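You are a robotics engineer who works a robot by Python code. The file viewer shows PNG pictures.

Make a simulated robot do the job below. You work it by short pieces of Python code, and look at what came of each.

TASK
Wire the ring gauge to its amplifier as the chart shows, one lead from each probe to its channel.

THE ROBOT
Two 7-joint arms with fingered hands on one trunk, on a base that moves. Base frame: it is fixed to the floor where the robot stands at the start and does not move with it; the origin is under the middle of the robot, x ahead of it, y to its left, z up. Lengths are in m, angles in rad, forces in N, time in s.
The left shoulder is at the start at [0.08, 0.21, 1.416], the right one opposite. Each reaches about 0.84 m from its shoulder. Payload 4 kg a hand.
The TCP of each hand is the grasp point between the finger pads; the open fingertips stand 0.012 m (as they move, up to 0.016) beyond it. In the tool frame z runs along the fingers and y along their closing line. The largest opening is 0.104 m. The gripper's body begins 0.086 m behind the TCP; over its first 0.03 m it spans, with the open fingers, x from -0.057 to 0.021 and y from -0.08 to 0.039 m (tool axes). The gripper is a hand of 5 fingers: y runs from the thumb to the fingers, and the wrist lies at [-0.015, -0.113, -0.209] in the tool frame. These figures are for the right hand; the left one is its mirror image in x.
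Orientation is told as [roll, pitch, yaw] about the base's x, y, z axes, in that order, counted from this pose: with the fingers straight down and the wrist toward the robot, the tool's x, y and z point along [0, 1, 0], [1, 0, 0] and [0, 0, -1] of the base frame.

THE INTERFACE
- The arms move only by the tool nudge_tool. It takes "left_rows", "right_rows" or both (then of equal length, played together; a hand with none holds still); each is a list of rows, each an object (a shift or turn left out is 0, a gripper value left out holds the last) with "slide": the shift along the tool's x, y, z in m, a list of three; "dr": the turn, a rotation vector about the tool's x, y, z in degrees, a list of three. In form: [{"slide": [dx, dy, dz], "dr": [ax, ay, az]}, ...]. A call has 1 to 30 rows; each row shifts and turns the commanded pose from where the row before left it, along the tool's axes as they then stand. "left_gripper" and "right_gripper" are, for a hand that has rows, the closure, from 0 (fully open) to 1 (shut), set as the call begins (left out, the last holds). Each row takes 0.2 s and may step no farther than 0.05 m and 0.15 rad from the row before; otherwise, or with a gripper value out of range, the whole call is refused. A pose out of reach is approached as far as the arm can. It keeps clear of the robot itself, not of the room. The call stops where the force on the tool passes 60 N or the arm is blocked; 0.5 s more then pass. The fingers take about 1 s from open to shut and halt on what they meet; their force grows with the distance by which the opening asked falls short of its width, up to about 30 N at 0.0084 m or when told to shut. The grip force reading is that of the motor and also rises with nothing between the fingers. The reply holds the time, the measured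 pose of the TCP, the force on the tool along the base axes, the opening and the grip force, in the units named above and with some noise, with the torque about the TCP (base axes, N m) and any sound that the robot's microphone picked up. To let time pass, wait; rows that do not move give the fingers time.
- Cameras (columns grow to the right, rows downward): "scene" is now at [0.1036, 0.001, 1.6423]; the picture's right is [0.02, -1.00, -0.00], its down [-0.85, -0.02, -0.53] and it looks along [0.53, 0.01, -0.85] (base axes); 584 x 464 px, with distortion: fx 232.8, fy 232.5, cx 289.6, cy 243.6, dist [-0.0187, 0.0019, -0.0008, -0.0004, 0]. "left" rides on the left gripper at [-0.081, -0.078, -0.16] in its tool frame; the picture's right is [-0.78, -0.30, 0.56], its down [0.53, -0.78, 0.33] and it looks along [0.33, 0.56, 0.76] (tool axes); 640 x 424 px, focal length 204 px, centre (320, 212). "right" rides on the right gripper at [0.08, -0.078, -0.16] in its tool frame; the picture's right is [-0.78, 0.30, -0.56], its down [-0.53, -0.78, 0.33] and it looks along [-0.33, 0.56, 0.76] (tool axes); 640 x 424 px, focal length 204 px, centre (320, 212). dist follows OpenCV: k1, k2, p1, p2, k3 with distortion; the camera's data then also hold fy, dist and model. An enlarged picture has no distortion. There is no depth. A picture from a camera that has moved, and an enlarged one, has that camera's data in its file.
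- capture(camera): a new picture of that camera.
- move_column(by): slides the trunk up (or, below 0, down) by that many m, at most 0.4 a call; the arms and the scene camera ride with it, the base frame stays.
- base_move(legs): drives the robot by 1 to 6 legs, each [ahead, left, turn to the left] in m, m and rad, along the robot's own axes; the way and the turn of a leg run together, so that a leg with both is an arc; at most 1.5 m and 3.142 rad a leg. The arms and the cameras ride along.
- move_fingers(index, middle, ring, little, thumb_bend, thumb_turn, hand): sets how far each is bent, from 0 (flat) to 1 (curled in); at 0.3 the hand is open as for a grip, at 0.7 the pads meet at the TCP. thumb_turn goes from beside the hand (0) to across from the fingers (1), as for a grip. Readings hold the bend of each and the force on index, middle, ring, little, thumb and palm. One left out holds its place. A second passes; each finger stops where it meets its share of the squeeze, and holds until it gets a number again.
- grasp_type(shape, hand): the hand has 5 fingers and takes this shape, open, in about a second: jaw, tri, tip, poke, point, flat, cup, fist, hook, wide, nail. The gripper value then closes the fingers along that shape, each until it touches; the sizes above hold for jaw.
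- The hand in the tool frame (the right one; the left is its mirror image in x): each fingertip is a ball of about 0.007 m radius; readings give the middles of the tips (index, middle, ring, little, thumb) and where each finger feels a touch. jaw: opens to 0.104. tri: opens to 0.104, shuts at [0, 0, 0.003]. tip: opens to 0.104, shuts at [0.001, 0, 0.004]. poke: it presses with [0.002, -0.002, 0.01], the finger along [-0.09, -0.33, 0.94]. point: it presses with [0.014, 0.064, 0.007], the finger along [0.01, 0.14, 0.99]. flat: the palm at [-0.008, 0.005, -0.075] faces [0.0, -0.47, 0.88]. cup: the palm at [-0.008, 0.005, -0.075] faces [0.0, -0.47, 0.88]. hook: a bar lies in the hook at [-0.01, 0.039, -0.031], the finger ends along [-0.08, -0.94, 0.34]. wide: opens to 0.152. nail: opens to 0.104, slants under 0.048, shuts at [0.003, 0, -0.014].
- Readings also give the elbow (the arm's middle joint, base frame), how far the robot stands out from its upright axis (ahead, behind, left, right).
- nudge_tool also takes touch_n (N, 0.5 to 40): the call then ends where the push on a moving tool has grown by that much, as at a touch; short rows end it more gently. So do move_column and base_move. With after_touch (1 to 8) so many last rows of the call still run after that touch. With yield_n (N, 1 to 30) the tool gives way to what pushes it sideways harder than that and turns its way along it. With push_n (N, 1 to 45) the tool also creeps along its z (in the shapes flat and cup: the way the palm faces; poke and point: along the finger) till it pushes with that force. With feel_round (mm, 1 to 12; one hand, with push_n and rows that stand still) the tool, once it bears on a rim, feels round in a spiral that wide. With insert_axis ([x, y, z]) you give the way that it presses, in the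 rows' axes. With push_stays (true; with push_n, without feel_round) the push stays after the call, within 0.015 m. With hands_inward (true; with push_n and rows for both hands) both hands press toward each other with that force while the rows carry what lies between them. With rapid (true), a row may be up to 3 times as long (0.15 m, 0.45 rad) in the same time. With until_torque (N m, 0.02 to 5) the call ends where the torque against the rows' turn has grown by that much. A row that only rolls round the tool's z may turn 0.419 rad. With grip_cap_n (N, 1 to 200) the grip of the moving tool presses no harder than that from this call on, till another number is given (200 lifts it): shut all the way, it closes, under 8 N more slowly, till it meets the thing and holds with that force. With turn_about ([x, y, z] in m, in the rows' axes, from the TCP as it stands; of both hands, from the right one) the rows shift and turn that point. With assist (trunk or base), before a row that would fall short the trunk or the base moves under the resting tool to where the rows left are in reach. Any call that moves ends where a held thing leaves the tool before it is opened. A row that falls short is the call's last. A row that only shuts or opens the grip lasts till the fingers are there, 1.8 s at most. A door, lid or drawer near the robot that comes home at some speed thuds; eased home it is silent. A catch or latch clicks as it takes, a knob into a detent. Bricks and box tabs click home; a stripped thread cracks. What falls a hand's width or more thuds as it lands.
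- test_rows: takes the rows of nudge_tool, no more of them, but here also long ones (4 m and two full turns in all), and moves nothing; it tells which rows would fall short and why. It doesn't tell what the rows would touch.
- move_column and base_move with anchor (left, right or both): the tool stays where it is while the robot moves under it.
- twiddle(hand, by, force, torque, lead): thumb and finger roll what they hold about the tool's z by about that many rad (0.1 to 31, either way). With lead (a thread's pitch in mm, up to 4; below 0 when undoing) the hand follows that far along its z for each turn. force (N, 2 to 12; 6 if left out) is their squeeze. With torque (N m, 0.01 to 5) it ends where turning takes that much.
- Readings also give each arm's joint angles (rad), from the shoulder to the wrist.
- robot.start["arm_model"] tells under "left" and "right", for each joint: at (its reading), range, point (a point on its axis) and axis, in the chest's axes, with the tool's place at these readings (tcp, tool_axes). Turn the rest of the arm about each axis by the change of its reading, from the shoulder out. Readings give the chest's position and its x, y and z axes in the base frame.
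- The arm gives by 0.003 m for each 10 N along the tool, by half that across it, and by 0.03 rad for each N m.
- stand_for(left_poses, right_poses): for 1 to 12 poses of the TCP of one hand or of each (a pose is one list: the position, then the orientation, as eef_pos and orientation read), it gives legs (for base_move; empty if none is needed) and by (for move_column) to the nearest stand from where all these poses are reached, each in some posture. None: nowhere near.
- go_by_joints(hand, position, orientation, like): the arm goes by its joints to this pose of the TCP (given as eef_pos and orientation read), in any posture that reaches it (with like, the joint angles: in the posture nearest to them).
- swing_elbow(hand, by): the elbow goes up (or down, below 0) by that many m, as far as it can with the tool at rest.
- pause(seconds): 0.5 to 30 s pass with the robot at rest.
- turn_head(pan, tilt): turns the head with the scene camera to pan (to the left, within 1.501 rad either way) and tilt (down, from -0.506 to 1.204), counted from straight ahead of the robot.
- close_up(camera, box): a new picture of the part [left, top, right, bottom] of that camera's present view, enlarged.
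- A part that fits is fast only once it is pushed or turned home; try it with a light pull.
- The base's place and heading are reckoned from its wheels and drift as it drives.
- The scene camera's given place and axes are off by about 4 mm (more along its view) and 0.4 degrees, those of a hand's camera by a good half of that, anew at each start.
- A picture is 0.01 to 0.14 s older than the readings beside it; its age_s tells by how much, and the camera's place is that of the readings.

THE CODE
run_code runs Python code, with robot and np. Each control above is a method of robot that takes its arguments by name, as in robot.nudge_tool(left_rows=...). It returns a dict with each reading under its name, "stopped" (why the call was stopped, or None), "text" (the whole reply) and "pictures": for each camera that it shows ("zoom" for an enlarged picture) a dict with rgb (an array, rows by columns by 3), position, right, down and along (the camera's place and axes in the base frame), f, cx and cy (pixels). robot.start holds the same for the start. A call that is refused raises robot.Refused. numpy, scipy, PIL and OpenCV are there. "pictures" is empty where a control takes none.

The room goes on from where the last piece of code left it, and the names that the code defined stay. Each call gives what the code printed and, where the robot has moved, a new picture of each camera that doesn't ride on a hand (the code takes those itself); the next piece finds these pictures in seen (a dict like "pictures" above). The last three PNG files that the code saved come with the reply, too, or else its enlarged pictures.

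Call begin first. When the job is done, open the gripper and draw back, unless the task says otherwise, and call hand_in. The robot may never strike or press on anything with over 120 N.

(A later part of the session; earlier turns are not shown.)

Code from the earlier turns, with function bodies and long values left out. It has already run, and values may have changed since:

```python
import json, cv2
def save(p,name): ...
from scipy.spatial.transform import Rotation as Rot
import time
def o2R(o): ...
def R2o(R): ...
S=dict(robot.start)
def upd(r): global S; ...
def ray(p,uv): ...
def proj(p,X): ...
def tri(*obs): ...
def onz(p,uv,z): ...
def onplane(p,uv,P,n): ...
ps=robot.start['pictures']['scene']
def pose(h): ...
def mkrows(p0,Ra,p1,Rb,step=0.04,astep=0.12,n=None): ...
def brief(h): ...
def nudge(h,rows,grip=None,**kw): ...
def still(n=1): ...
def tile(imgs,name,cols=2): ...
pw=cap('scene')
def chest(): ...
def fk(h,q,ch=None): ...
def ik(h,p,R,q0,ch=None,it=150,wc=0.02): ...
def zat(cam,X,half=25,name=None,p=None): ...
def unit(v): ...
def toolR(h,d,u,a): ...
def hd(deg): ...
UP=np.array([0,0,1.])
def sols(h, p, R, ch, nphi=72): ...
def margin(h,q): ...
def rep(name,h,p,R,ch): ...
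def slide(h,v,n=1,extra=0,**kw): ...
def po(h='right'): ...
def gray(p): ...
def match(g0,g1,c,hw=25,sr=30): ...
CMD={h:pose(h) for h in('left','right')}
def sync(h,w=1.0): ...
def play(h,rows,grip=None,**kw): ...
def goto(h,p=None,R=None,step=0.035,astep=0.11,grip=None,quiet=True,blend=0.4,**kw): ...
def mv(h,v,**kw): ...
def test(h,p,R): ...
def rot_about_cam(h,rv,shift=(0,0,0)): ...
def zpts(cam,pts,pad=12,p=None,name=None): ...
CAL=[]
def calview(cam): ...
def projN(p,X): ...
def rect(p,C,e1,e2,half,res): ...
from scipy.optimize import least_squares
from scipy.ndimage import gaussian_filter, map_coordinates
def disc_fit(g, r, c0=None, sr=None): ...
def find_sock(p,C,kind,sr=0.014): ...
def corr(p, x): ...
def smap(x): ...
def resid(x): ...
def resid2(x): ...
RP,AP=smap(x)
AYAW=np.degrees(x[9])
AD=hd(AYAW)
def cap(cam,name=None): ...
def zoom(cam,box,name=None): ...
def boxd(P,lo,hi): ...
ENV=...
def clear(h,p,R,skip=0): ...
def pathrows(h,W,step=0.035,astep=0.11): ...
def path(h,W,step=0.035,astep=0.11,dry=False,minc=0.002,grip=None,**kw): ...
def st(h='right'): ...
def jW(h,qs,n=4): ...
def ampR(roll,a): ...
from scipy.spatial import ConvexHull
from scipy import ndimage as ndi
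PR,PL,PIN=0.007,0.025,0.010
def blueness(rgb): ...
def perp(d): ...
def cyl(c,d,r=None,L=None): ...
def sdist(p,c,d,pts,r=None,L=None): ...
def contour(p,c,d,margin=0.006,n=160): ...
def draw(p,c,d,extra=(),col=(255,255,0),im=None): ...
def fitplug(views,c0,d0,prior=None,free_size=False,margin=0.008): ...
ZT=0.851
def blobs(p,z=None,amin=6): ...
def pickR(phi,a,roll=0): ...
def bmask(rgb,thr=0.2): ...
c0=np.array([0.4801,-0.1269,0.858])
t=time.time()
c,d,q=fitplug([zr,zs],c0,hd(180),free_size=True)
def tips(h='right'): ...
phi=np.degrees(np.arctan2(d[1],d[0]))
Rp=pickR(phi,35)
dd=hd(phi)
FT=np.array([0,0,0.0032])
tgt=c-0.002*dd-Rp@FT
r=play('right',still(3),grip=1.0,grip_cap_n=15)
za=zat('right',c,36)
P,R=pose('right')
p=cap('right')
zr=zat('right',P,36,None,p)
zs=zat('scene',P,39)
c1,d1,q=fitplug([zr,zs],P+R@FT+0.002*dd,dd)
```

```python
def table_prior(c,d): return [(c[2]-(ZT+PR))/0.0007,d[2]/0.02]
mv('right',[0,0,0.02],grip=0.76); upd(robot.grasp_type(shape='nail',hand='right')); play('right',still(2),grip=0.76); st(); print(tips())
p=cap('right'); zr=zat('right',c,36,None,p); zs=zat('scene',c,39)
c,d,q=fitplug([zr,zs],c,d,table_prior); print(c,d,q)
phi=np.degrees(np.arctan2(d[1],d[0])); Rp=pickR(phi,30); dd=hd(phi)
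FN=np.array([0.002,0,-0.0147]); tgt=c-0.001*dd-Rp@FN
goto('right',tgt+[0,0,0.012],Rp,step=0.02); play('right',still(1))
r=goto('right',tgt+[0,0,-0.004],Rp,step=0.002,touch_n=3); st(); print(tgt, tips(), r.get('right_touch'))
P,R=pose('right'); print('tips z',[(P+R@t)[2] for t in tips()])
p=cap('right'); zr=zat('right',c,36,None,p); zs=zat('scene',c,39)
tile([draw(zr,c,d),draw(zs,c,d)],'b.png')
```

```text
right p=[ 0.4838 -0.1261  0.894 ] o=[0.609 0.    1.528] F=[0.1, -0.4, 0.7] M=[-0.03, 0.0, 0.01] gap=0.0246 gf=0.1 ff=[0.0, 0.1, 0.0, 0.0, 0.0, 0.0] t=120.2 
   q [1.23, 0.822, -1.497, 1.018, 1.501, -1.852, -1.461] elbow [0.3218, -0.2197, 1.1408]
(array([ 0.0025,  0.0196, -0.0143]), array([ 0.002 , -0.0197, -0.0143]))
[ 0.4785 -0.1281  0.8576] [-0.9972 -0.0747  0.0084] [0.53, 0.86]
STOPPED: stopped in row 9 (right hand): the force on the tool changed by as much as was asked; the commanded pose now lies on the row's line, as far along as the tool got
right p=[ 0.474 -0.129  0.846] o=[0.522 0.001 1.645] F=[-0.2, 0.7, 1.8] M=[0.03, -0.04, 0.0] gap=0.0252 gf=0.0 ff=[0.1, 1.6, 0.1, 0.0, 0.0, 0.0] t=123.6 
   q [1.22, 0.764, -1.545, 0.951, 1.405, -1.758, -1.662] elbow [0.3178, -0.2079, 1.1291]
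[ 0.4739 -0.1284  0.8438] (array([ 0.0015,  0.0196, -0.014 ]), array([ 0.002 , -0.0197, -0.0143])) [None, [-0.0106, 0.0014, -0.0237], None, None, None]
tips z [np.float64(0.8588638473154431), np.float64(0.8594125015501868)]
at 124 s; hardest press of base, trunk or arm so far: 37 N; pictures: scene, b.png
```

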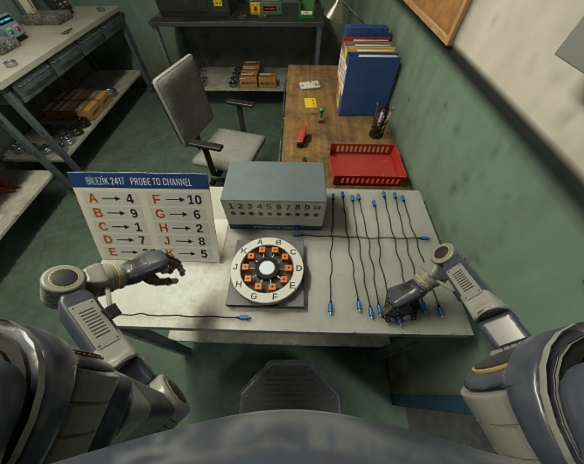

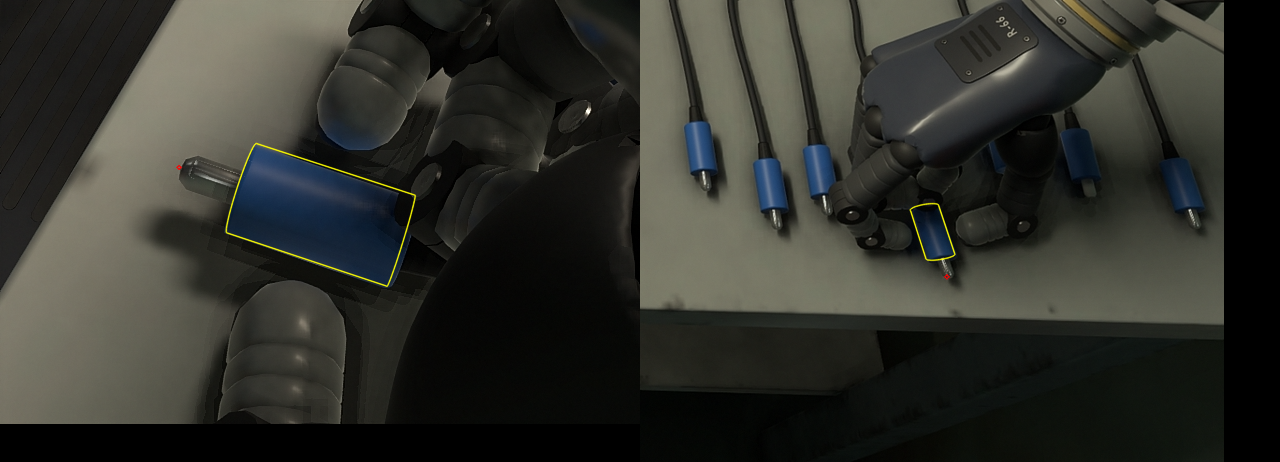

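```python
def inhand(guess=None,name='b.png',extra=(),scene=True):
    P,R=pose('right'); p=cap('right'); 
    if guess is None: guess=IH
    cw,dw=P+R@guess[0],R@guess[1]
    V=[zat('right',cw+0.004*dw,36,None,p)]
    if scene: V.append(zat('scene',cw,39))
    ti,tt=tips(); mid=P+R@((ti+tt)/2)
    c1,d1,q=fitplug(V,cw,dw,lambda c,d:[((c-mid)@R[:,1])/0.003])
    ct,dt=R.T@(c1-P),R.T@d1
    print('in tool',ct,dt,'a=%.1f yaw=%.1f'%(np.degrees(np.arctan2(dt[2],dt[0])),np.degrees(np.arcsin(dt[1]))),q)
    if name: tile([draw(v,c1,d1) for v in V]+list(extra),name)
    return ct,dt
r=play('right',still(3),grip=1.0,grip_cap_n=5); st(); print(tips(),r.get('right_touch'))
r=mv('right',[0,0,0.024],step=0.006); st(); print(tips(),r.get('right_touch'))
IH=inhand((FN,np.array([np.cos(np.radians(30)),0,0.5])))
```

```text
right p=[ 0.4736 -0.1292  0.8455] o=[ 0.523 -0.001  1.644] F=[0.4, -0.4, -0.5] M=[-0.03, -0.05, -0.01] gap=0.0086 gf=5.1 ff=[5.2, 0.0, 0.1, 0.0, 5.4, 0.0] t=125.4 
   q [1.22, 0.764, -1.545, 0.948, 1.405, -1.758, -1.662] elbow [0.3178, -0.2079, 1.1291]
(array([ 0.0023,  0.0103, -0.0145]), array([ 0.0018, -0.0145, -0.0157])) [[0.0025, 0.0065, -0.013], None, None, None, [0.0022, -0.0084, -0.0145]]
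right p=[ 0.4742 -0.1303  0.8686] o=[0.521 0.    1.644] F=[-0.7, -0.6, 0.2] M=[-0.03, -0.01, -0.01] gap=0.0086 gf=5.0 ff=[5.2, 0.0, 0.0, 0.0, 5.1, 0.0] t=126.6 
   q [1.269, 0.782, -1.538, 1.042, 1.408, -1.81, -1.609] elbow [0.3097, -0.2177, 1.1299]
(array([ 0.003 ,  0.0106, -0.0144]), array([ 0.0018, -0.0145, -0.0157])) [[0.0027, 0.0059, -0.0136], None, None, None, [0.0027, -0.0081, -0.014]]
in tool [ 0.0033 -0.0017 -0.0122] [ 0.8711 -0.0554  0.4879] a=29.3 yaw=-3.2 [0.36, 0.57]
at 127 s; hardest press of base, trunk or arm so far: 37 N; pictures: scene, b.png
```

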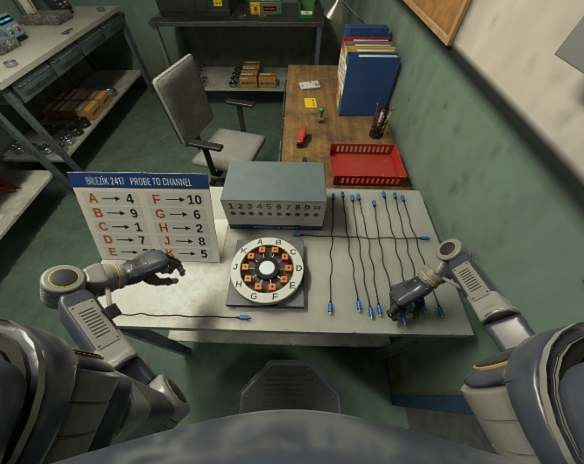

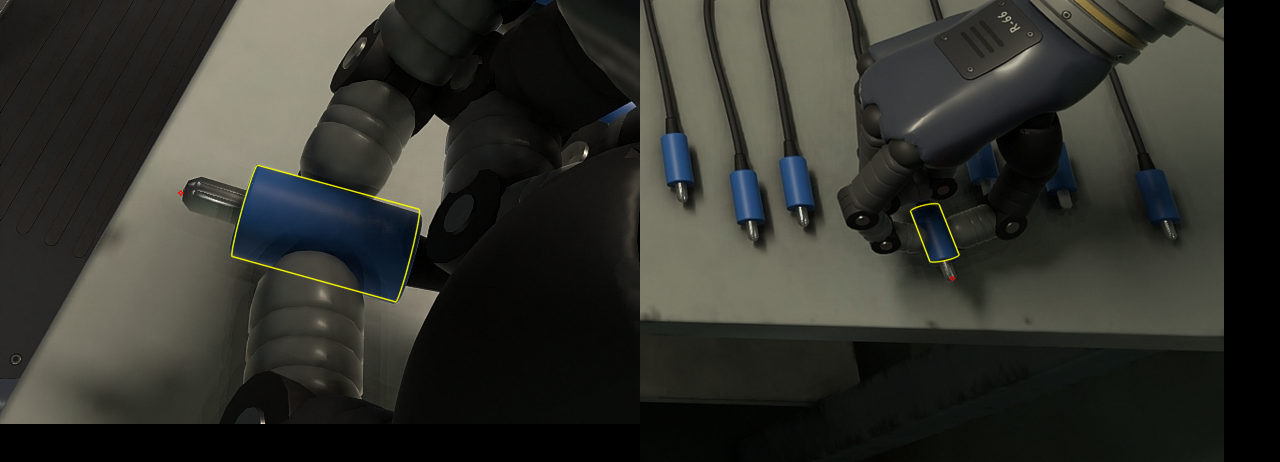

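```python
ims=[]
for capn in(9,14):
    r=play('right',still(5),grip=1.0,grip_cap_n=capn); print(capn,S['right_finger_gap'],S['right_finger forces'],tips(),r.get('right_touch'))
    upd(robot.pause(seconds=2)); print(capn,S['right_finger_gap'],S['right_finger forces'],tips())
    IH=inhand(name=None); ims.append(zat('right',pose('right')[0]+pose('right')[1]@IH[0],36)['rgb'])
tile(ims,'a.png')
```

```text
9 0.0077 [7.5, 0.0, 0.0, 0.0, 7.2, 0.0] (array([ 0.0036,  0.0106, -0.0126]), array([ 0.0031, -0.0126, -0.0143])) [[0.0027, 0.0064, -0.0135], None, None, None, [0.0022, -0.0083, -0.0137]]
9 0.0077 [7.4, 0.1, 0.1, 0.0, 7.4, 0.0] (array([ 0.0036,  0.0106, -0.0126]), array([ 0.0031, -0.0126, -0.0143]))
in tool [ 0.0033 -0.002  -0.0122] [ 0.8721 -0.0611  0.4855] a=29.1 yaw=-3.5 [0.36, 0.55]
14 0.007 [12.0, 0.0, 0.0, 0.0, 11.9, 0.0] (array([ 0.0025,  0.0097, -0.0142]), array([ 0.0024, -0.0131, -0.0151])) [[0.0029, 0.0063, -0.0124], None, None, None, [0.0023, -0.0082, -0.0134]]
14 0.007 [11.9, 0.1, 0.0, 0.1, 11.9, 0.1] (array([ 0.0025,  0.0097, -0.0142]), array([ 0.0024, -0.0131, -0.0151]))
in tool [ 0.0031 -0.0023 -0.0122] [ 0.887  -0.0271  0.461 ] a=27.5 yaw=-1.6 [0.33, 0.45]
at 133 s; hardest press of base, trunk or arm so far: 37 N; pictures: scene, a.png
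```

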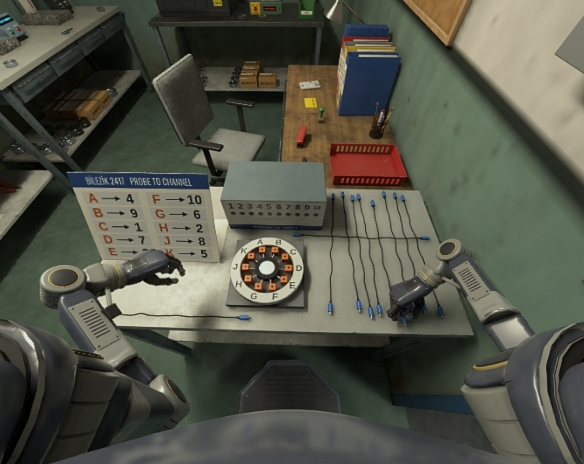

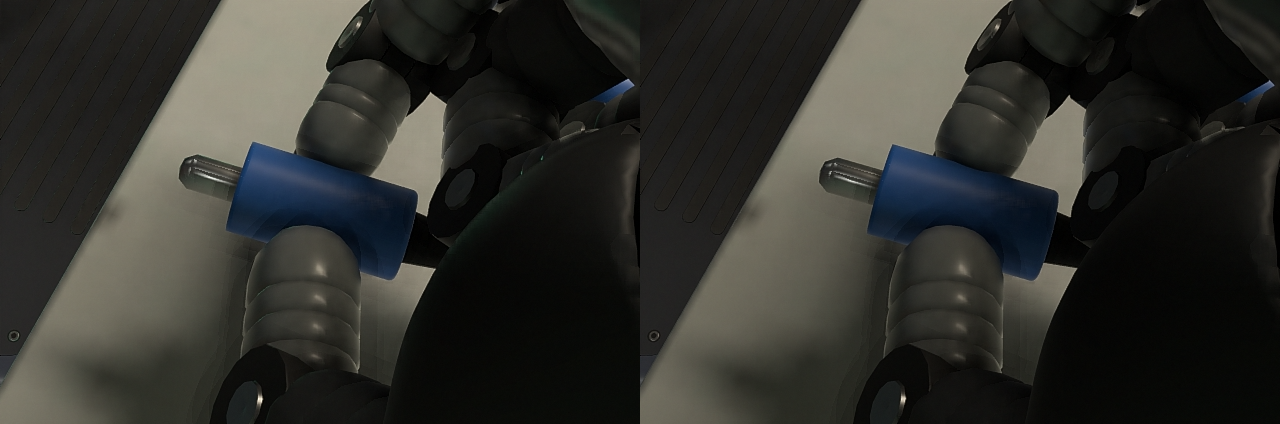

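```python
P,R=CMD['right']
path('right',[(P+[0.02,0,0.08],R),([0.58,-0.08,1.10],Rot.from_rotvec([0,0,-0.7]).as_matrix()@R)],step=0.02,astep=0.08); st()
IH=inhand(name=None,scene=False)
p=cap('right'); pl=cap('left')
zr=zat('right',pose('right')[0]+pose('right')[1]@IH[0],36,None,p)
m=bmask(zr['rgb']); 
tile([p['rgb'],pl['rgb'],zr['rgb'],np.dstack([m*255]*3).astype(np.uint8)],'a.png')
```

```text
right p=[ 0.5802 -0.0788  1.0996] o=[0.518 0.004 0.943] F=[0.3, -0.9, 0.0] M=[0.02, 0.0, 0.0] gap=0.0072 gf=14.2 ff=[12.9, 0.1, 0.0, 0.0, 12.7, 0.1] t=136.6 
   q [1.321, 1.126, -1.332, 1.492, 1.897, -1.613, -0.602] elbow [0.3139, -0.2762, 1.2144]
in tool [ 0.0065 -0.0026 -0.0178] [ 0.8869 -0.0488  0.4593] a=27.4 yaw=-2.8 [0.43]
at 137 s; hardest press of base, trunk or arm so far: 37 N; pictures: scene, a.png
```

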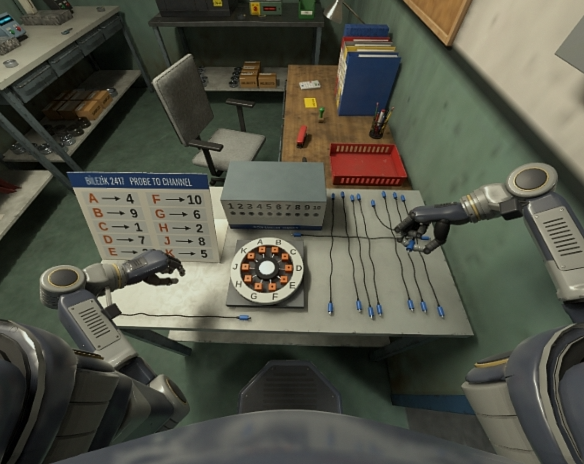

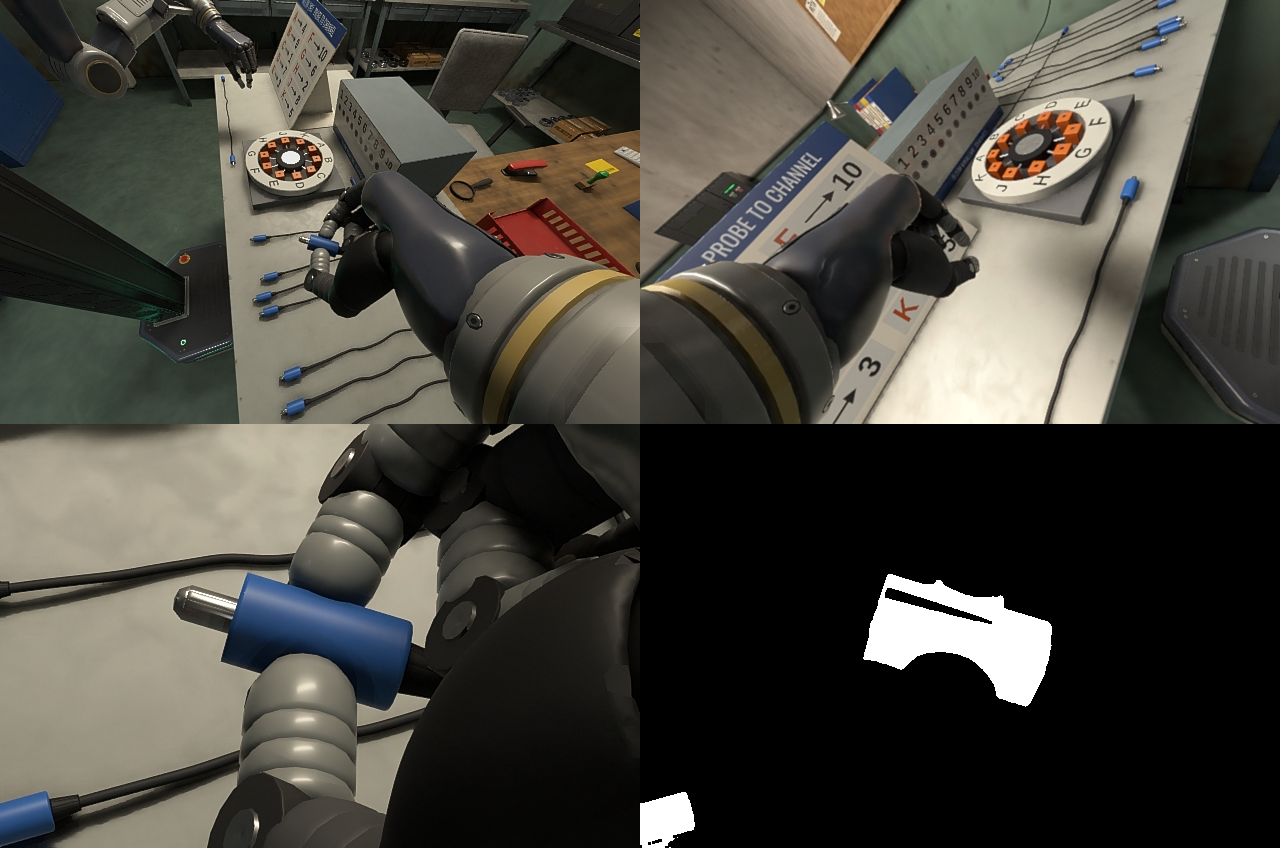

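```python
print('cabinet corner',tri((ps,(461,119)),(pw,(92,165))))
print('cab2',tri((ps,(485,117)),(pw,(128,145))))
psn=cap('scene')
print('chart top right',tri((ps,(173,151)),(psn,(209,176))),'top left',tri((ps,(63,148)),(psn,(68,172))))
print('chart bottom right',onz(psn,(220,263),ZT),'bottom left',onz(psn,(104,260),ZT))
print('ring base',[onz(psn,uv,0.868) for uv in[(226,304),(305,306),(307,240),(231,238)]])
P,R=pose('right'); cw=P+R@np.array([0.0031,-0.0023,-0.0122]); dw=R@IH[1]
zs=zat('scene',cw,39,None,psn); zr=zat('right',cw,36)
c1,d1,q=fitplug([zr,zs],cw,dw,free_size=True); print(R.T@(c1-P),R.T@d1,q)
tile([draw(zr,c1,d1),draw(zs,c1,d1)],'a.png')
```

```text
cabinet corner (array([ 0.48  , -0.2682,  1.4346]), array([0.0003, 0.0003]))
cab2 (array([ 0.7109, -0.4926,  1.3119]), array([0.0014, 0.0014]))
chart top right (array([0.7931, 0.4229, 1.1337]), array([0.0002, 0.0002])) top left (array([0.8491, 0.8755, 1.1023]), array([0.0012, 0.0012]))
chart bottom right [0.6737 0.4438 0.851 ] bottom left [0.6836 0.8592 0.851 ]
ring base [array([0.522 , 0.3963, 0.868 ]), array([0.5166, 0.1535, 0.868 ]), array([0.7598, 0.1382, 0.868 ]), array([0.7678, 0.4148, 0.868 ])]
size 0.006935858421797601 0.02588694956935277
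[ 0.0047 -0.0009 -0.0137] [ 0.9022 -0.0705  0.4256] [0.44, 0.34]
at 137 s; hardest press of base, trunk or arm so far: 37 N; pictures: a.png
```

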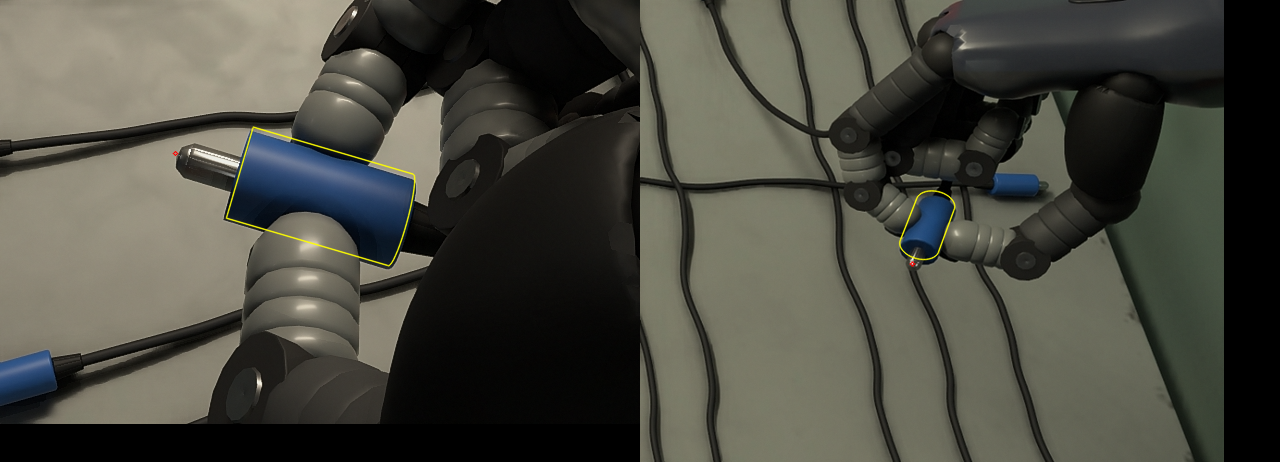

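```python
ENV['cab']=([0.2,-0.6,1.42],[1.0,-0.26,2.2]); ENV['chart']=([0.67,0.43,0.85],[0.87,0.88,0.95]); ENV['chart2']=([0.71,0.425,0.95],[0.87,0.88,1.03]); ENV['chart3']=([0.75,0.42,1.03],[0.87,0.88,1.13])
def hullpts(p,c,d,r,L,n=120):
    Q=projN(p,cyl(c,d,r,L)); Q=Q[ConvexHull(Q).vertices]; Q=np.vstack([Q,Q[:1]]); e=np.diff(Q,axis=0); l=np.hypot(*e.T); s=np.r_[0,np.cumsum(l)]
    t=(np.arange(n)+0.5)*s[-1]/n; i=np.searchsorted(s,t)-1; u=e[i]/l[i,None]
    return Q[i]+u*(t-s[i])[:,None],np.c_[u[:,1],-u[:,0]]
def edgepts(p,c,d,r,L,sr):
    if '_br' not in p:
        f=p['rgb'].astype(np.float32); p['_br']=gaussian_filter(f[...,2]-f[...,0],0.7); p['_bl']=blueness(p['rgb']); p['_f']=np.dstack([gaussian_filter(f[...,k],0.7) for k in range(3)])
    Q,N=hullpts(p,c,d,r,L); t=np.arange(-sr-2,sr+2.01,0.5); X=Q[:,None]+N[:,None]*t[None,:,None]
    samp=lambda A,X:map_coordinates(A,[X[...,1],X[...,0]],order=1,mode='nearest')
    v=samp(p['_br'],X); g=v[:,:-4]-v[:,4:]; tt=t[2:-2]; k=np.clip(g.argmax(1),1,len(tt)-2); ar=np.arange(len(Q))
    a,b,cc=g[ar,k-1],g[ar,k],g[ar,k+1]; off=tt[k]+0.5*np.clip(0.5*(a-cc)/np.minimum(a-2*b+cc,-1e-6),-1,1)
    E=Q+N*off[:,None]; bi=samp(p['_bl'],E-2.5*N); bo=samp(p['_bl'],E+2.5*N)
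    ok=(b>9)&(bi>0.17)&(bo<0.6*bi)&(np.abs(off)<sr-0.3)
    return E[ok],np.clip(b[ok]/35,0.25,1)
def refine(views,c,d,prior=None,free_size=False,srs=(7,4,2.5)):
    r,L=PR,PL
    for sr in srs:
        EP=[edgepts(p,c,d,r,L,sr) for p in views]; a,b=perp(d); cb,db,rb,Lb=c.copy(),d.copy(),r,L
        def un(x): return cb+x[:3]*0.001,unit(db+a*x[3]*0.05+b*x[4]*0.05),(rb+x[5]*0.001 if free_size else rb),(Lb+x[6]*0.001 if free_size else Lb)
        def res(x):
            cc,dd,r,L=un(x); out=[]; f=sr/4
            for p,(E,w) in zip(views,EP):
                if len(E)<5: continue
                e=sdist(p,cc,dd,E,r,L); out.append(w*np.sign(e)*f*np.sqrt(np.log1p((e/f)**2)))
            if prior: out.append(np.atleast_1d(prior(cc,dd)))
            out.append(x*0.02); return np.concatenate(out)
        c,d,r,L=un(least_squares(res,np.zeros(7 if free_size else 5),max_nfev=30).x)
    q=[int((np.abs(sdist(p,c,d,E,r,L))<0.8).sum()) if len(E) else 0 for p,(E,w) in zip(views,EP)]
    if free_size: print('size',r,L)
    return c,d,q,EP
PL=0.0255
c2,d2,q,EP=refine([zr,zs],c1,d1,free_size=True); print(R.T@(c2-P),R.T@d2,q)
c3,d3,q,_=refine([zr],c1,d1); print(R.T@(c3-P),R.T@d3,q)
ims=[]
for v,(E,w) in zip([zr,zs],EP):
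    im=draw(v,c2,d2)
    for e in E: cv2.circle(im,tuple(e.round().astype(int).tolist()),1,(255,0,255),-1)
    u=projN(v,c2).astype(int); hw=160 if v is zr else 70; im=im[max(0,u[1]-hw):u[1]+hw,max(0,u[0]-hw):u[0]+hw]; ims.append(cv2.resize(im,(640,640)))
tile(ims,'a.png')
```

```text
size 0.006753472002679358 0.025463385726461722
[ 0.0041 -0.0009 -0.0129] [ 0.9224 -0.0912  0.3753] [64, 24]
[ 0.0044 -0.0014 -0.0132] [ 0.9158 -0.0807  0.3934] [64]
at 137 s; hardest press of base, trunk or arm so far: 37 N; pictures: a.png
```

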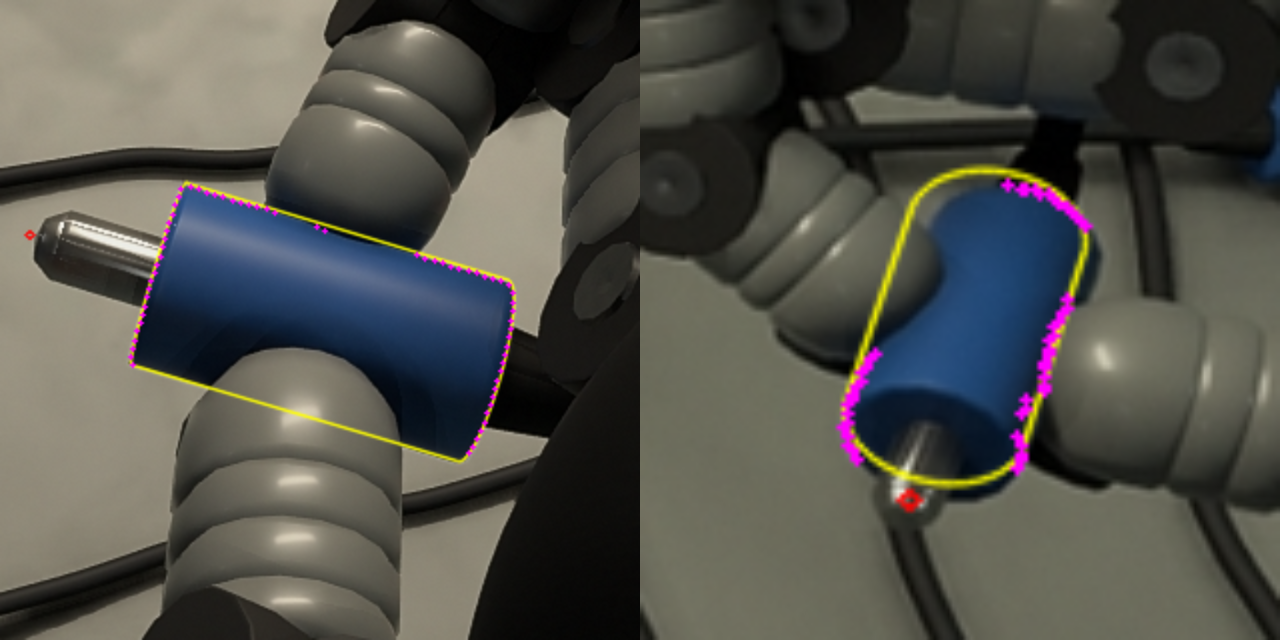

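```python
def shifted(p,s):
    q=dict(p); q['position']=p['position']+s[0]*p['right']+s[1]*p['down']; return q
def edgepts(p,c,d,r,L,sr,src=None):
    src=p if src is None else src
    if '_br' not in src:
        f=src['rgb'].astype(np.float32); src['_br']=gaussian_filter(f[...,2]-f[...,0],0.7); src['_bl']=blueness(src['rgb'])
    Q,N=hullpts(p,c,d,r,L); t=np.arange(-sr-2,sr+2.01,0.5); X=Q[:,None]+N[:,None]*t[None,:,None]
    samp=lambda A,X:map_coordinates(A,[X[...,1],X[...,0]],order=1,mode='nearest')
    v=samp(src['_br'],X); g=v[:,:-4]-v[:,4:]; tt=t[2:-2]; k=np.clip(g.argmax(1),1,len(tt)-2); ar=np.arange(len(Q))
    a,b,cc=g[ar,k-1],g[ar,k],g[ar,k+1]; off=tt[k]+0.5*np.clip(0.5*(a-cc)/np.minimum(a-2*b+cc,-1e-6),-1,1)
    E=Q+N*off[:,None]; bi=samp(src['_bl'],E-2.5*N); bo=samp(src['_bl'],E+2.5*N)
    ok=(b>6)&(bi>0.13)&(bo<0.55*bi)&(np.abs(off)<sr-0.3)
    return E[ok],np.clip(b[ok]/30,0.35,1)
def fitplug(views,c0,d0,prior=None,free_size=False,margin=0.008,ss=0.0015,show=None):
    c,d=np.array(c0,float),unit(d0); nv=len(views); sh=np.zeros((nv,2)); r,L=PR,PL
    for stage,fs in [('c',8),('c',3),('c2',1.5),('e',6),('e',4),('e',2.5)]:
        V=[shifted(p,s) for p,s in zip(views,sh)]
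        if stage=='e': D=[edgepts(v,c,d,r,L,fs,p) for v,p in zip(V,views)]
        elif fs!=3: D=[(contour(v,c,d,margin if stage=='c' else 0.003),None) for v in V]
        a,b=perp(d); cb,db,rb,Lb,sb=c.copy(),d.copy(),r,L,sh.copy(); fz=free_size and stage=='e'
        def un(x): return cb+x[:3]*0.001,unit(db+a*x[3]*0.05+b*x[4]*0.05),rb+x[5]*0.001*fz,Lb+x[6]*0.001*fz,sb+np.r_[0,0,x[7:]].reshape(-1,2)*0.001
        def res(x):
            cc,dd,r,L,s=un(x); out=[]
            for p,si,(E,w) in zip(views,s,D):
                if len(E)<5: continue
                e=sdist(shifted(p,si),cc,dd,E,r,L)
                if w is None: e=e+0.3; f=np.where(e>0,1.5*fs,fs); w=np.sqrt(40/max(len(E),40))
                else: f=fs/4
                out.append(w*np.sign(e)*f*np.sqrt(np.log1p((e/f)**2)))
            if prior: out.append(np.atleast_1d(prior(cc,dd)))
            out+= [x*0.02,s.ravel()/ss]; return np.concatenate(out)
        c,d,r,L,sh=un(least_squares(res,np.zeros(7+2*(nv-1)),max_nfev=25).x)
    V=[shifted(p,s) for p,s in zip(views,sh)]
    q=[int((np.abs(sdist(p,c,d,E,r,L))<0.8).sum()) if len(E) else 0 for p,(E,w) in zip(V,D)]
    if free_size: print('size',r,L)
    global FITIM,FITSH
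    FITIM=[]; FITSH=sh
    for v,(E,w) in zip(V,D):
        s=v['f']/((c-v['position'])@v['along']); u=projN(v,c+0.003*d); k=420/(0.056*s)
        M=np.array([[k,0,210-k*u[0]],[0,k,210-k*u[1]]]); v2=dict(v); v2['rgb']=cv2.warpAffine(v['rgb'],M,(420,420),flags=cv2.INTER_CUBIC); v2['f']=v['f']*k; v2['cx']=k*v['cx']+M[0,2]; v2['cy']=k*v['cy']+M[1,2]
        v2['rgb']=(255*(v2['rgb']/255.)**0.7).astype(np.uint8)
        FITIM.append(draw(v2,c,d))
    return c,d,q
PR=0.0069
c2,d2,q=fitplug([zr,zs],c1,d1,free_size=True); print(R.T@(c2-P),R.T@d2,q,FITSH*1000); ims=list(FITIM)
c3,d3,q=fitplug([zr],c1,d1); print(R.T@(c3-P),R.T@d3,q); ims+=FITIM
tile(ims,'a.png',3)
```

```text
size 0.00680240122278038 0.02561301544472684
[ 0.0048 -0.0017 -0.0143] [ 0.8947 -0.0521  0.4435] [76, 70] [[ 0.      0.    ]
 [ 0.971  -2.0017]]
[ 0.0042 -0.0011 -0.0129] [ 0.9185 -0.0836  0.3864] [79]
at 137 s; hardest press of base, trunk or arm so far: 37 N; pictures: a.png
```

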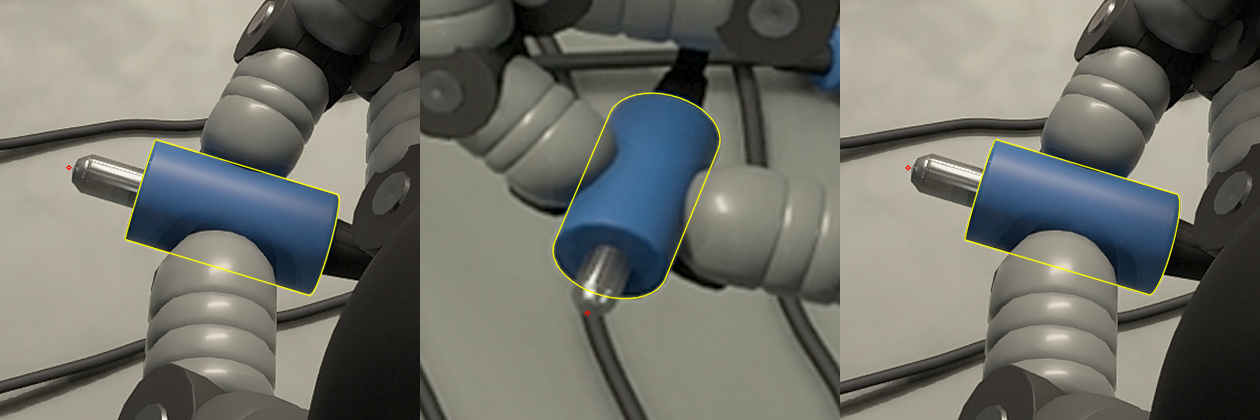

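```python
PR,PL,PIN=0.0068,0.0256,0.009
IH=(R.T@(c2-P),R.T@d2)
path('right',[([0.68,-0.08,1.17],pickR(95,30)),([0.75,-0.07,1.26],pickR(60,30))],step=0.02,astep=0.07); st()
a=cap('scene')['rgb']
path('right',[([0.74,-0.05,1.36],pickR(55,30))],step=0.015,astep=0.07); st()
upd(robot.pause(seconds=1.0))
b=zoom('scene',[280,60,520,300]); 
tile([a,b['rgb']],'a.png'); cap('left','b.png');
```

```text
right p=[ 0.7498 -0.0652  1.2595] o=[ 0.519 -0.001 -0.52 ] F=[0.7, 0.6, 0.2] M=[0.02, 0.04, -0.05] gap=0.0072 gf=14.0 ff=[12.5, 0.0, 0.0, 0.0, 12.2, 0.1] t=142.1 
   q [1.145, 1.555, -1.223, 1.763, 1.203, -1.223, 1.319] elbow [0.3742, -0.2919, 1.3353]
right p=[ 0.7392 -0.0489  1.3583] o=[ 0.52   0.001 -0.61 ] F=[0.8, -0.6, -0.4] M=[-0.01, -0.02, 0.01] gap=0.0072 gf=13.6 ff=[12.9, 0.1, 0.1, 0.1, 12.6, 0.0] t=145.0 
   q [1.049, 1.751, -1.016, 1.693, 1.307, -1.473, 1.435] elbow [0.3977, -0.2771, 1.3897]
at 148 s; hardest press of base, trunk or arm so far: 37 N; pictures: scene, a.png, b.png
```

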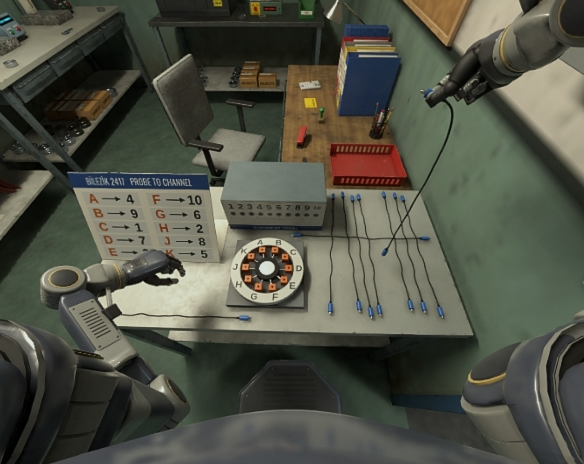

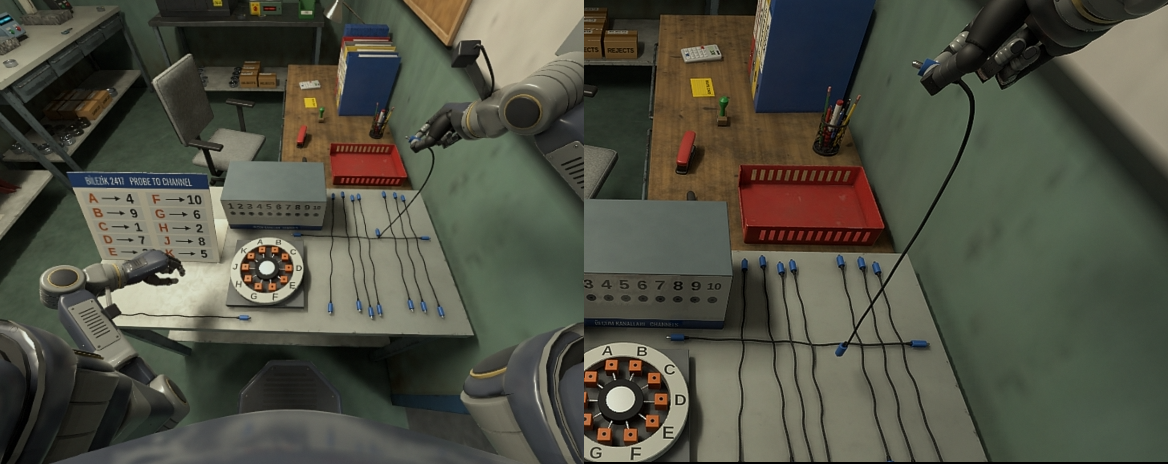

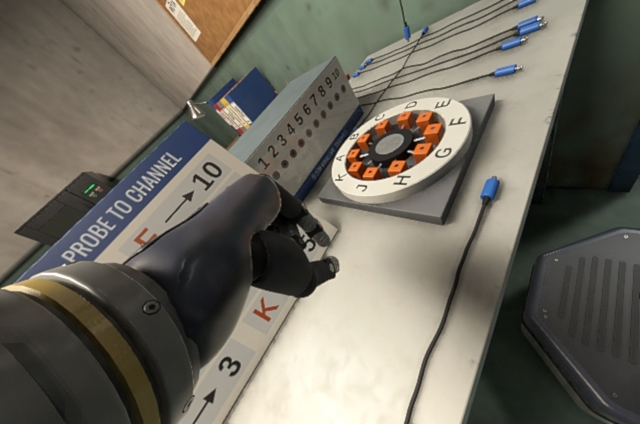

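```python
upd(robot.swing_elbow(hand='right',by=-0.12)); st()
path('right',[([0.71,0.10,1.38],None)],step=0.012); st()
def hangpos():
    a=cap('scene'); b=cap('left'); return a,b
for i in range(5):
    a=zoom('scene',[270,220,380,310]); m=bmask(a['rgb']); lab,N=ndi.label(m)
    print(S['clock'],[(np.array(ndi.center_of_mass(m,lab,k))[::-1].round(0).tolist(),int((lab==k).sum())) for k in range(1,N+1) if (lab==k).sum()>100])
    upd(robot.pause(seconds=0.5 if i!=2 else 5))
save(a,'a.png'); cap('left','b.png');
```

```text
right p=[ 0.741  -0.0491  1.3566] o=[ 0.523  0.005 -0.611] F=[-0.8, -0.8, -0.8] M=[0.03, 0.05, 0.02] gap=0.0072 gf=14.4 ff=[12.8, 0.1, 0.0, 0.0, 12.6, 0.0] t=153.0 
   q [0.665, 1.372, -0.515, 1.691, 0.778, -1.939, 1.162] elbow [0.4875, -0.1973, 1.2714]
right p=[0.7113 0.0999 1.381 ] o=[ 0.524  0.001 -0.61 ] F=[-0.6, 0.2, -0.5] M=[-0.02, 0.0, 0.03] gap=0.0072 gf=13.8 ff=[12.9, 0.0, 0.1, 0.0, 12.6, 0.1] t=157.5 
   q [0.541, 1.752, -0.89, 1.726, 1.079, -1.869, 1.752] elbow [0.514, -0.1775, 1.386]
157.5 [([46.0, 32.0], 556), ([149.0, 33.0], 473), ([150.0, 75.0], 669), ([386.0, 133.0], 594), ([466.0, 437.0], 1030), ([320.0, 443.0], 825), ([570.0, 448.0], 637), ([526.0, 454.0], 350)]
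159.0 [([47.0, 32.0], 574), ([149.0, 33.0], 484), ([150.0, 75.0], 666), ([362.0, 167.0], 647), ([466.0, 437.0], 1033), ([320.0, 443.0], 827), ([571.0, 448.0], 639), ([526.0, 454.0], 352)]
160.5 [([47.0, 32.0], 563), ([149.0, 33.0], 478), ([150.0, 75.0], 669), ([343.0, 222.0], 747), ([466.0, 437.0], 1032), ([320.0, 443.0], 834), ([571.0, 448.0], 636), ([526.0, 454.0], 352)]
166.4 [([45.0, 32.0], 557), ([149.0, 33.0], 478), ([150.0, 75.0], 666), ([343.0, 106.0], 582), ([466.0, 437.0], 1037), ([320.0, 443.0], 826), ([570.0, 448.0], 637), ([526.0, 454.0], 351)]
167.9 [([45.0, 32.0], 543), ([149.0, 33.0], 480), ([150.0, 75.0], 667), ([322.0, 145.0], 558), ([466.0, 437.0], 1034), ([320.0, 443.0], 827), ([571.0, 448.0], 640), ([526.0, 454.0], 348)]
at 170 s; hardest press of base, trunk or arm so far: 37 N; pictures: scene, a.png, b.png
```

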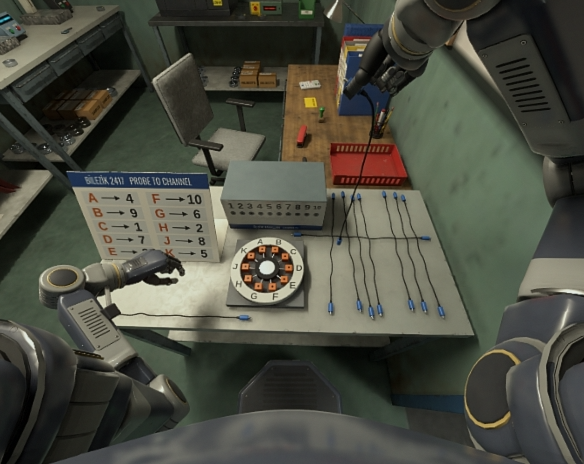

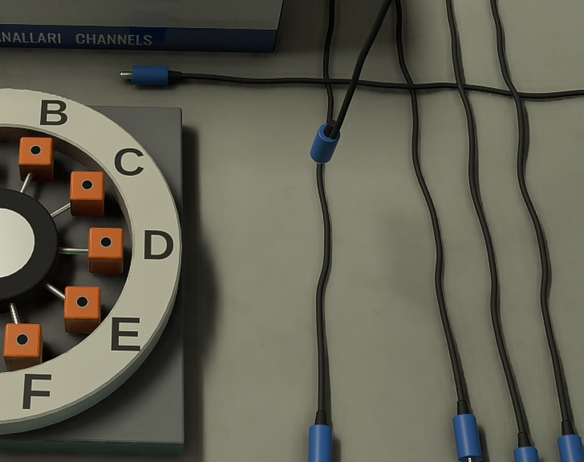

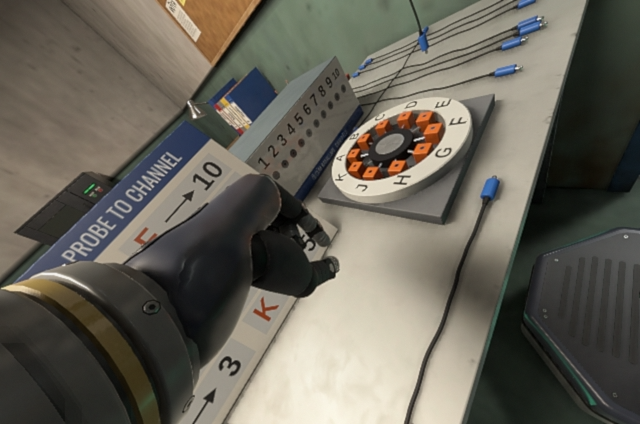

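```python
path('right',[([0.615,0.14,1.345],None)],step=0.008); st()
upd(robot.pause(seconds=4))
path('right',[([0.615,0.14,1.285],None)],step=0.008); st()
upd(robot.pause(seconds=1))
a=zoom('scene',[230,220,400,340]); b=cap('left'); tile([a['rgb'],b['rgb']],'a.png')
```

```text
right p=[0.6138 0.1398 1.3444] o=[ 0.524  0.001 -0.61 ] F=[-0.8, 0.5, -0.2] M=[0.01, 0.01, 0.01] gap=0.0077 gf=5.9 ff=[6.3, 0.0, 0.0, 0.0, 6.1, 0.1] t=177.8 
   q [0.515, 1.852, -0.96, 2.047, 1.265, -1.953, 2.178] elbow [0.5115, -0.1665, 1.4216]
right p=[0.6156 0.1399 1.285 ] o=[ 0.523  0.002 -0.61 ] F=[1.0, 0.2, -0.5] M=[0.02, 0.0, 0.0] gap=0.0074 gf=6.2 ff=[6.1, 0.1, 0.1, 0.0, 6.1, 0.1] t=184.9 
   q [0.578, 1.831, -1.162, 2.164, 1.197, -1.785, 2.299] elbow [0.5001, -0.1849, 1.4145]
at 188 s; hardest press of base, trunk or arm so far: 37 N; pictures: scene, a.png
```

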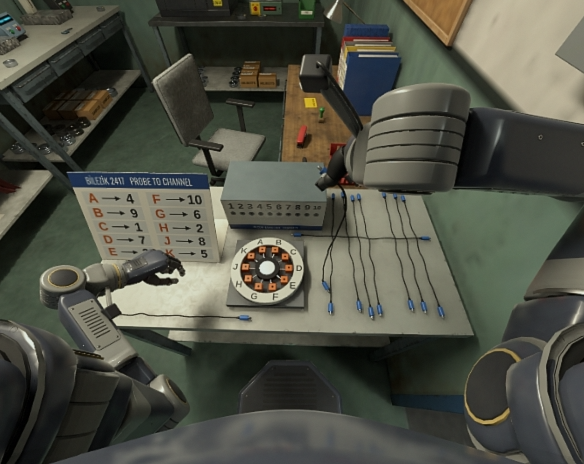

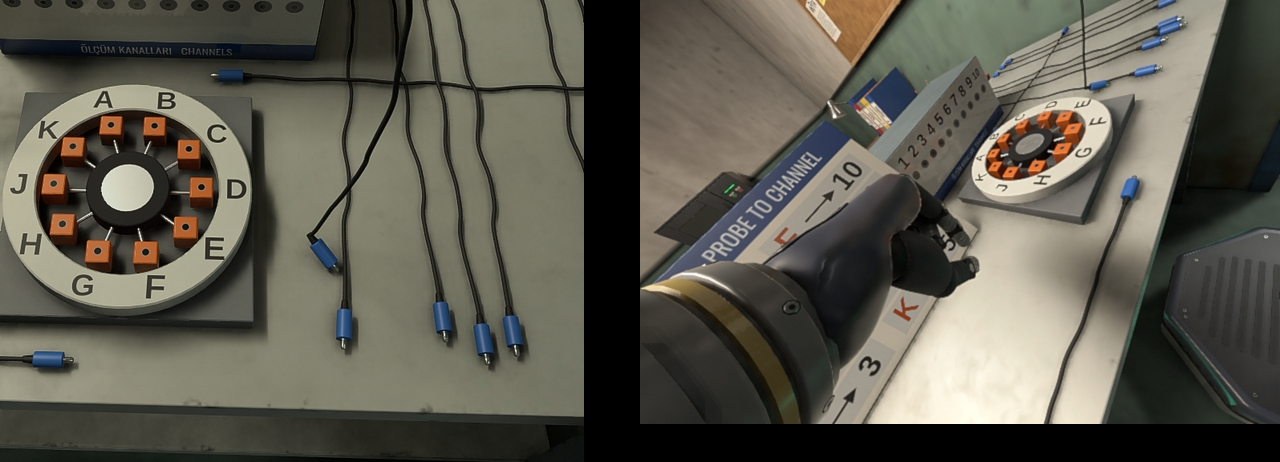

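```python
def align(a,b):
    v=np.cross(a,b); s=np.linalg.norm(v)
    return np.eye(3) if s<1e-9 else Rot.from_rotvec(v/s*np.arctan2(s,a@b)).as_matrix()
def plugpose(T,D,u,ih=None):
    ct,dt=ih or IH; a=np.degrees(np.arctan2(dt[2],dt[0])); R=toolR('right',D,u,a); R=align(R@dt,unit(D))@R
    return np.array(T)-R@(ct+dt*(PL/2+PIN)),R
def ampU(roll): return np.cos(np.radians(roll))*UP-np.sin(np.radians(roll))*hd(90+AYAW)
P1,R1=plugpose(AP[1]-0.03*AD,AD,ampU(55))
W=[([0.68,0.20,1.18],pickR(30,28,15)),([0.72,0.31,1.04],R1),(P1,R1)]
print(path('right',W,dry=True,step=0.02,astep=0.07))
path('right',W[:2],step=0.02,astep=0.07); st()
path('right',W[2:],step=0.02,astep=0.07); st()
p=cap('right'); pl=cap('left'); P,R=pose('right'); cw=P+R@IH[0]
zr=zat('right',cw+0.02*AD,50,None,p); zl=zat('left',cw+0.02*AD,36,None,pl)
tile([p['rgb'],pl['rgb'],draw(zr,cw,R@IH[1],[AP[1]]),draw(zl,cw,R@IH[1],[AP[1]])],'a.png')
```

```text
every row is in reach {'table': 0.056, 'amp': 0.034, 'chart': -0.0, 'wall': 0.443, 'ring': 0.013, 'cab': 0.313, 'chart2': -0.008, 'chart3': 0.024}
False
right p=[0.7182 0.3101 1.0393] o=[ 0.382  0.959 -1.691] F=[-0.6, 0.0, 0.0] M=[-0.01, 0.04, -0.01] gap=0.0078 gf=6.6 ff=[6.4, 0.1, 0.0, 0.0, 6.4, 0.1] t=195.5 
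   q [-0.021, 0.864, -1.007, 1.389, 0.553, -1.489, 3.019] elbow [0.4894, -0.0251, 1.1448]
every row is in reach {'table': 0.056, 'amp': 0.034, 'chart': -0.0, 'wall': 0.567, 'ring': 0.013, 'cab': 0.469, 'chart2': -0.008, 'chart3': 0.024}
Traceback (most recent call last):
  File "code42", line 13, in <module>
    path('right',W[2:],step=0.02,astep=0.07); st()
    ~~~~^^^^^^^^^^^^^^^^^^^^^^^^^^^^^^^^^^^^
  File "code25", line 46, in path
    raise RuntimeError('path not safe')
RuntimeError: path not safe
at 195 s; hardest press of base, trunk or arm so far: 37 N; pictures: scene
```

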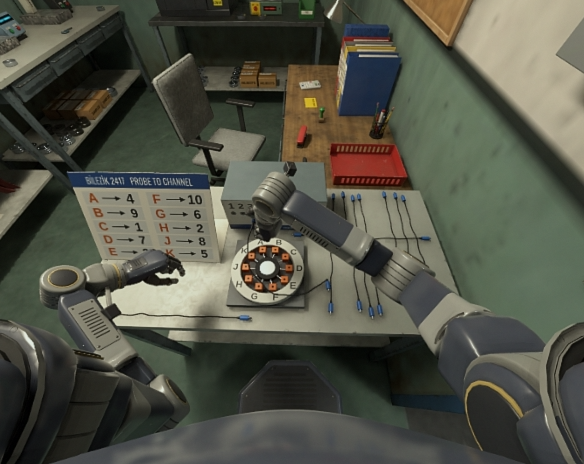

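```python
pl=cap('left'); psn=cap('scene'); p=cap('right')
a=zoom('scene',[175,168,296,268]); b=zoom('left',[130,90,370,250])
tile([a['rgb'],b['rgb'],p['rgb'],CAL[0]['p']['rgb']],'a.png')
za,zb=a,b
for roll in(45,55,65,75,85):
    P1,R1=plugpose(AP[1]+0.009*AD,AD,ampU(roll))
    q,err,pts=ik('right',P1,R1,S['right_joint angles']); print(roll,q.round(2),round(err,4),pts[3].round(2),{k:round(v,3) for k,v in clear('right',P1,R1,2).items()})
```

```text
45 [-0.71  1.24 -0.66  0.05  0.46 -0.96  2.75] 0.0317 [0.49 0.16 1.23] {'table': 0.06, 'amp': -0.005, 'chart': 0.008, 'wall': 0.699, 'ring': 0.043, 'cab': 0.629, 'chart2': -0.012, 'chart3': 0.009}
55 [-0.65  1.12 -0.09  0.19  0.05 -0.9   2.65] 0.0 [0.48 0.15 1.2 ] {'table': 0.056, 'amp': -0.005, 'chart': 0.013, 'wall': 0.667, 'ring': 0.038, 'cab': 0.602, 'chart2': -0.007, 'chart3': 0.025}
65 [-0.71  1.    0.47  0.39 -0.19 -0.86  2.43] 0.0 [0.45 0.16 1.17] {'table': 0.053, 'amp': -0.005, 'chart': 0.019, 'wall': 0.635, 'ring': 0.032, 'cab': 0.58, 'chart2': -0.002, 'chart3': 0.031}
75 [-0.68  0.91  0.44  0.48  0.1  -0.8   2.28] 0.0 [0.44 0.14 1.15] {'table': 0.051, 'amp': -0.005, 'chart': 0.024, 'wall': 0.606, 'ring': 0.028, 'cab': 0.565, 'chart2': 0.004, 'chart3': 0.038}
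85 [-0.54  0.84  0.04  0.49  0.63 -0.7   2.2 ] 0.0 [0.45 0.1  1.13] {'table': 0.048, 'amp': -0.005, 'chart': 0.022, 'wall': 0.581, 'ring': 0.024, 'cab': 0.557, 'chart2': 0.01, 'chart3': 0.039}
at 195 s; hardest press of base, trunk or arm so far: 37 N; pictures: a.png
```

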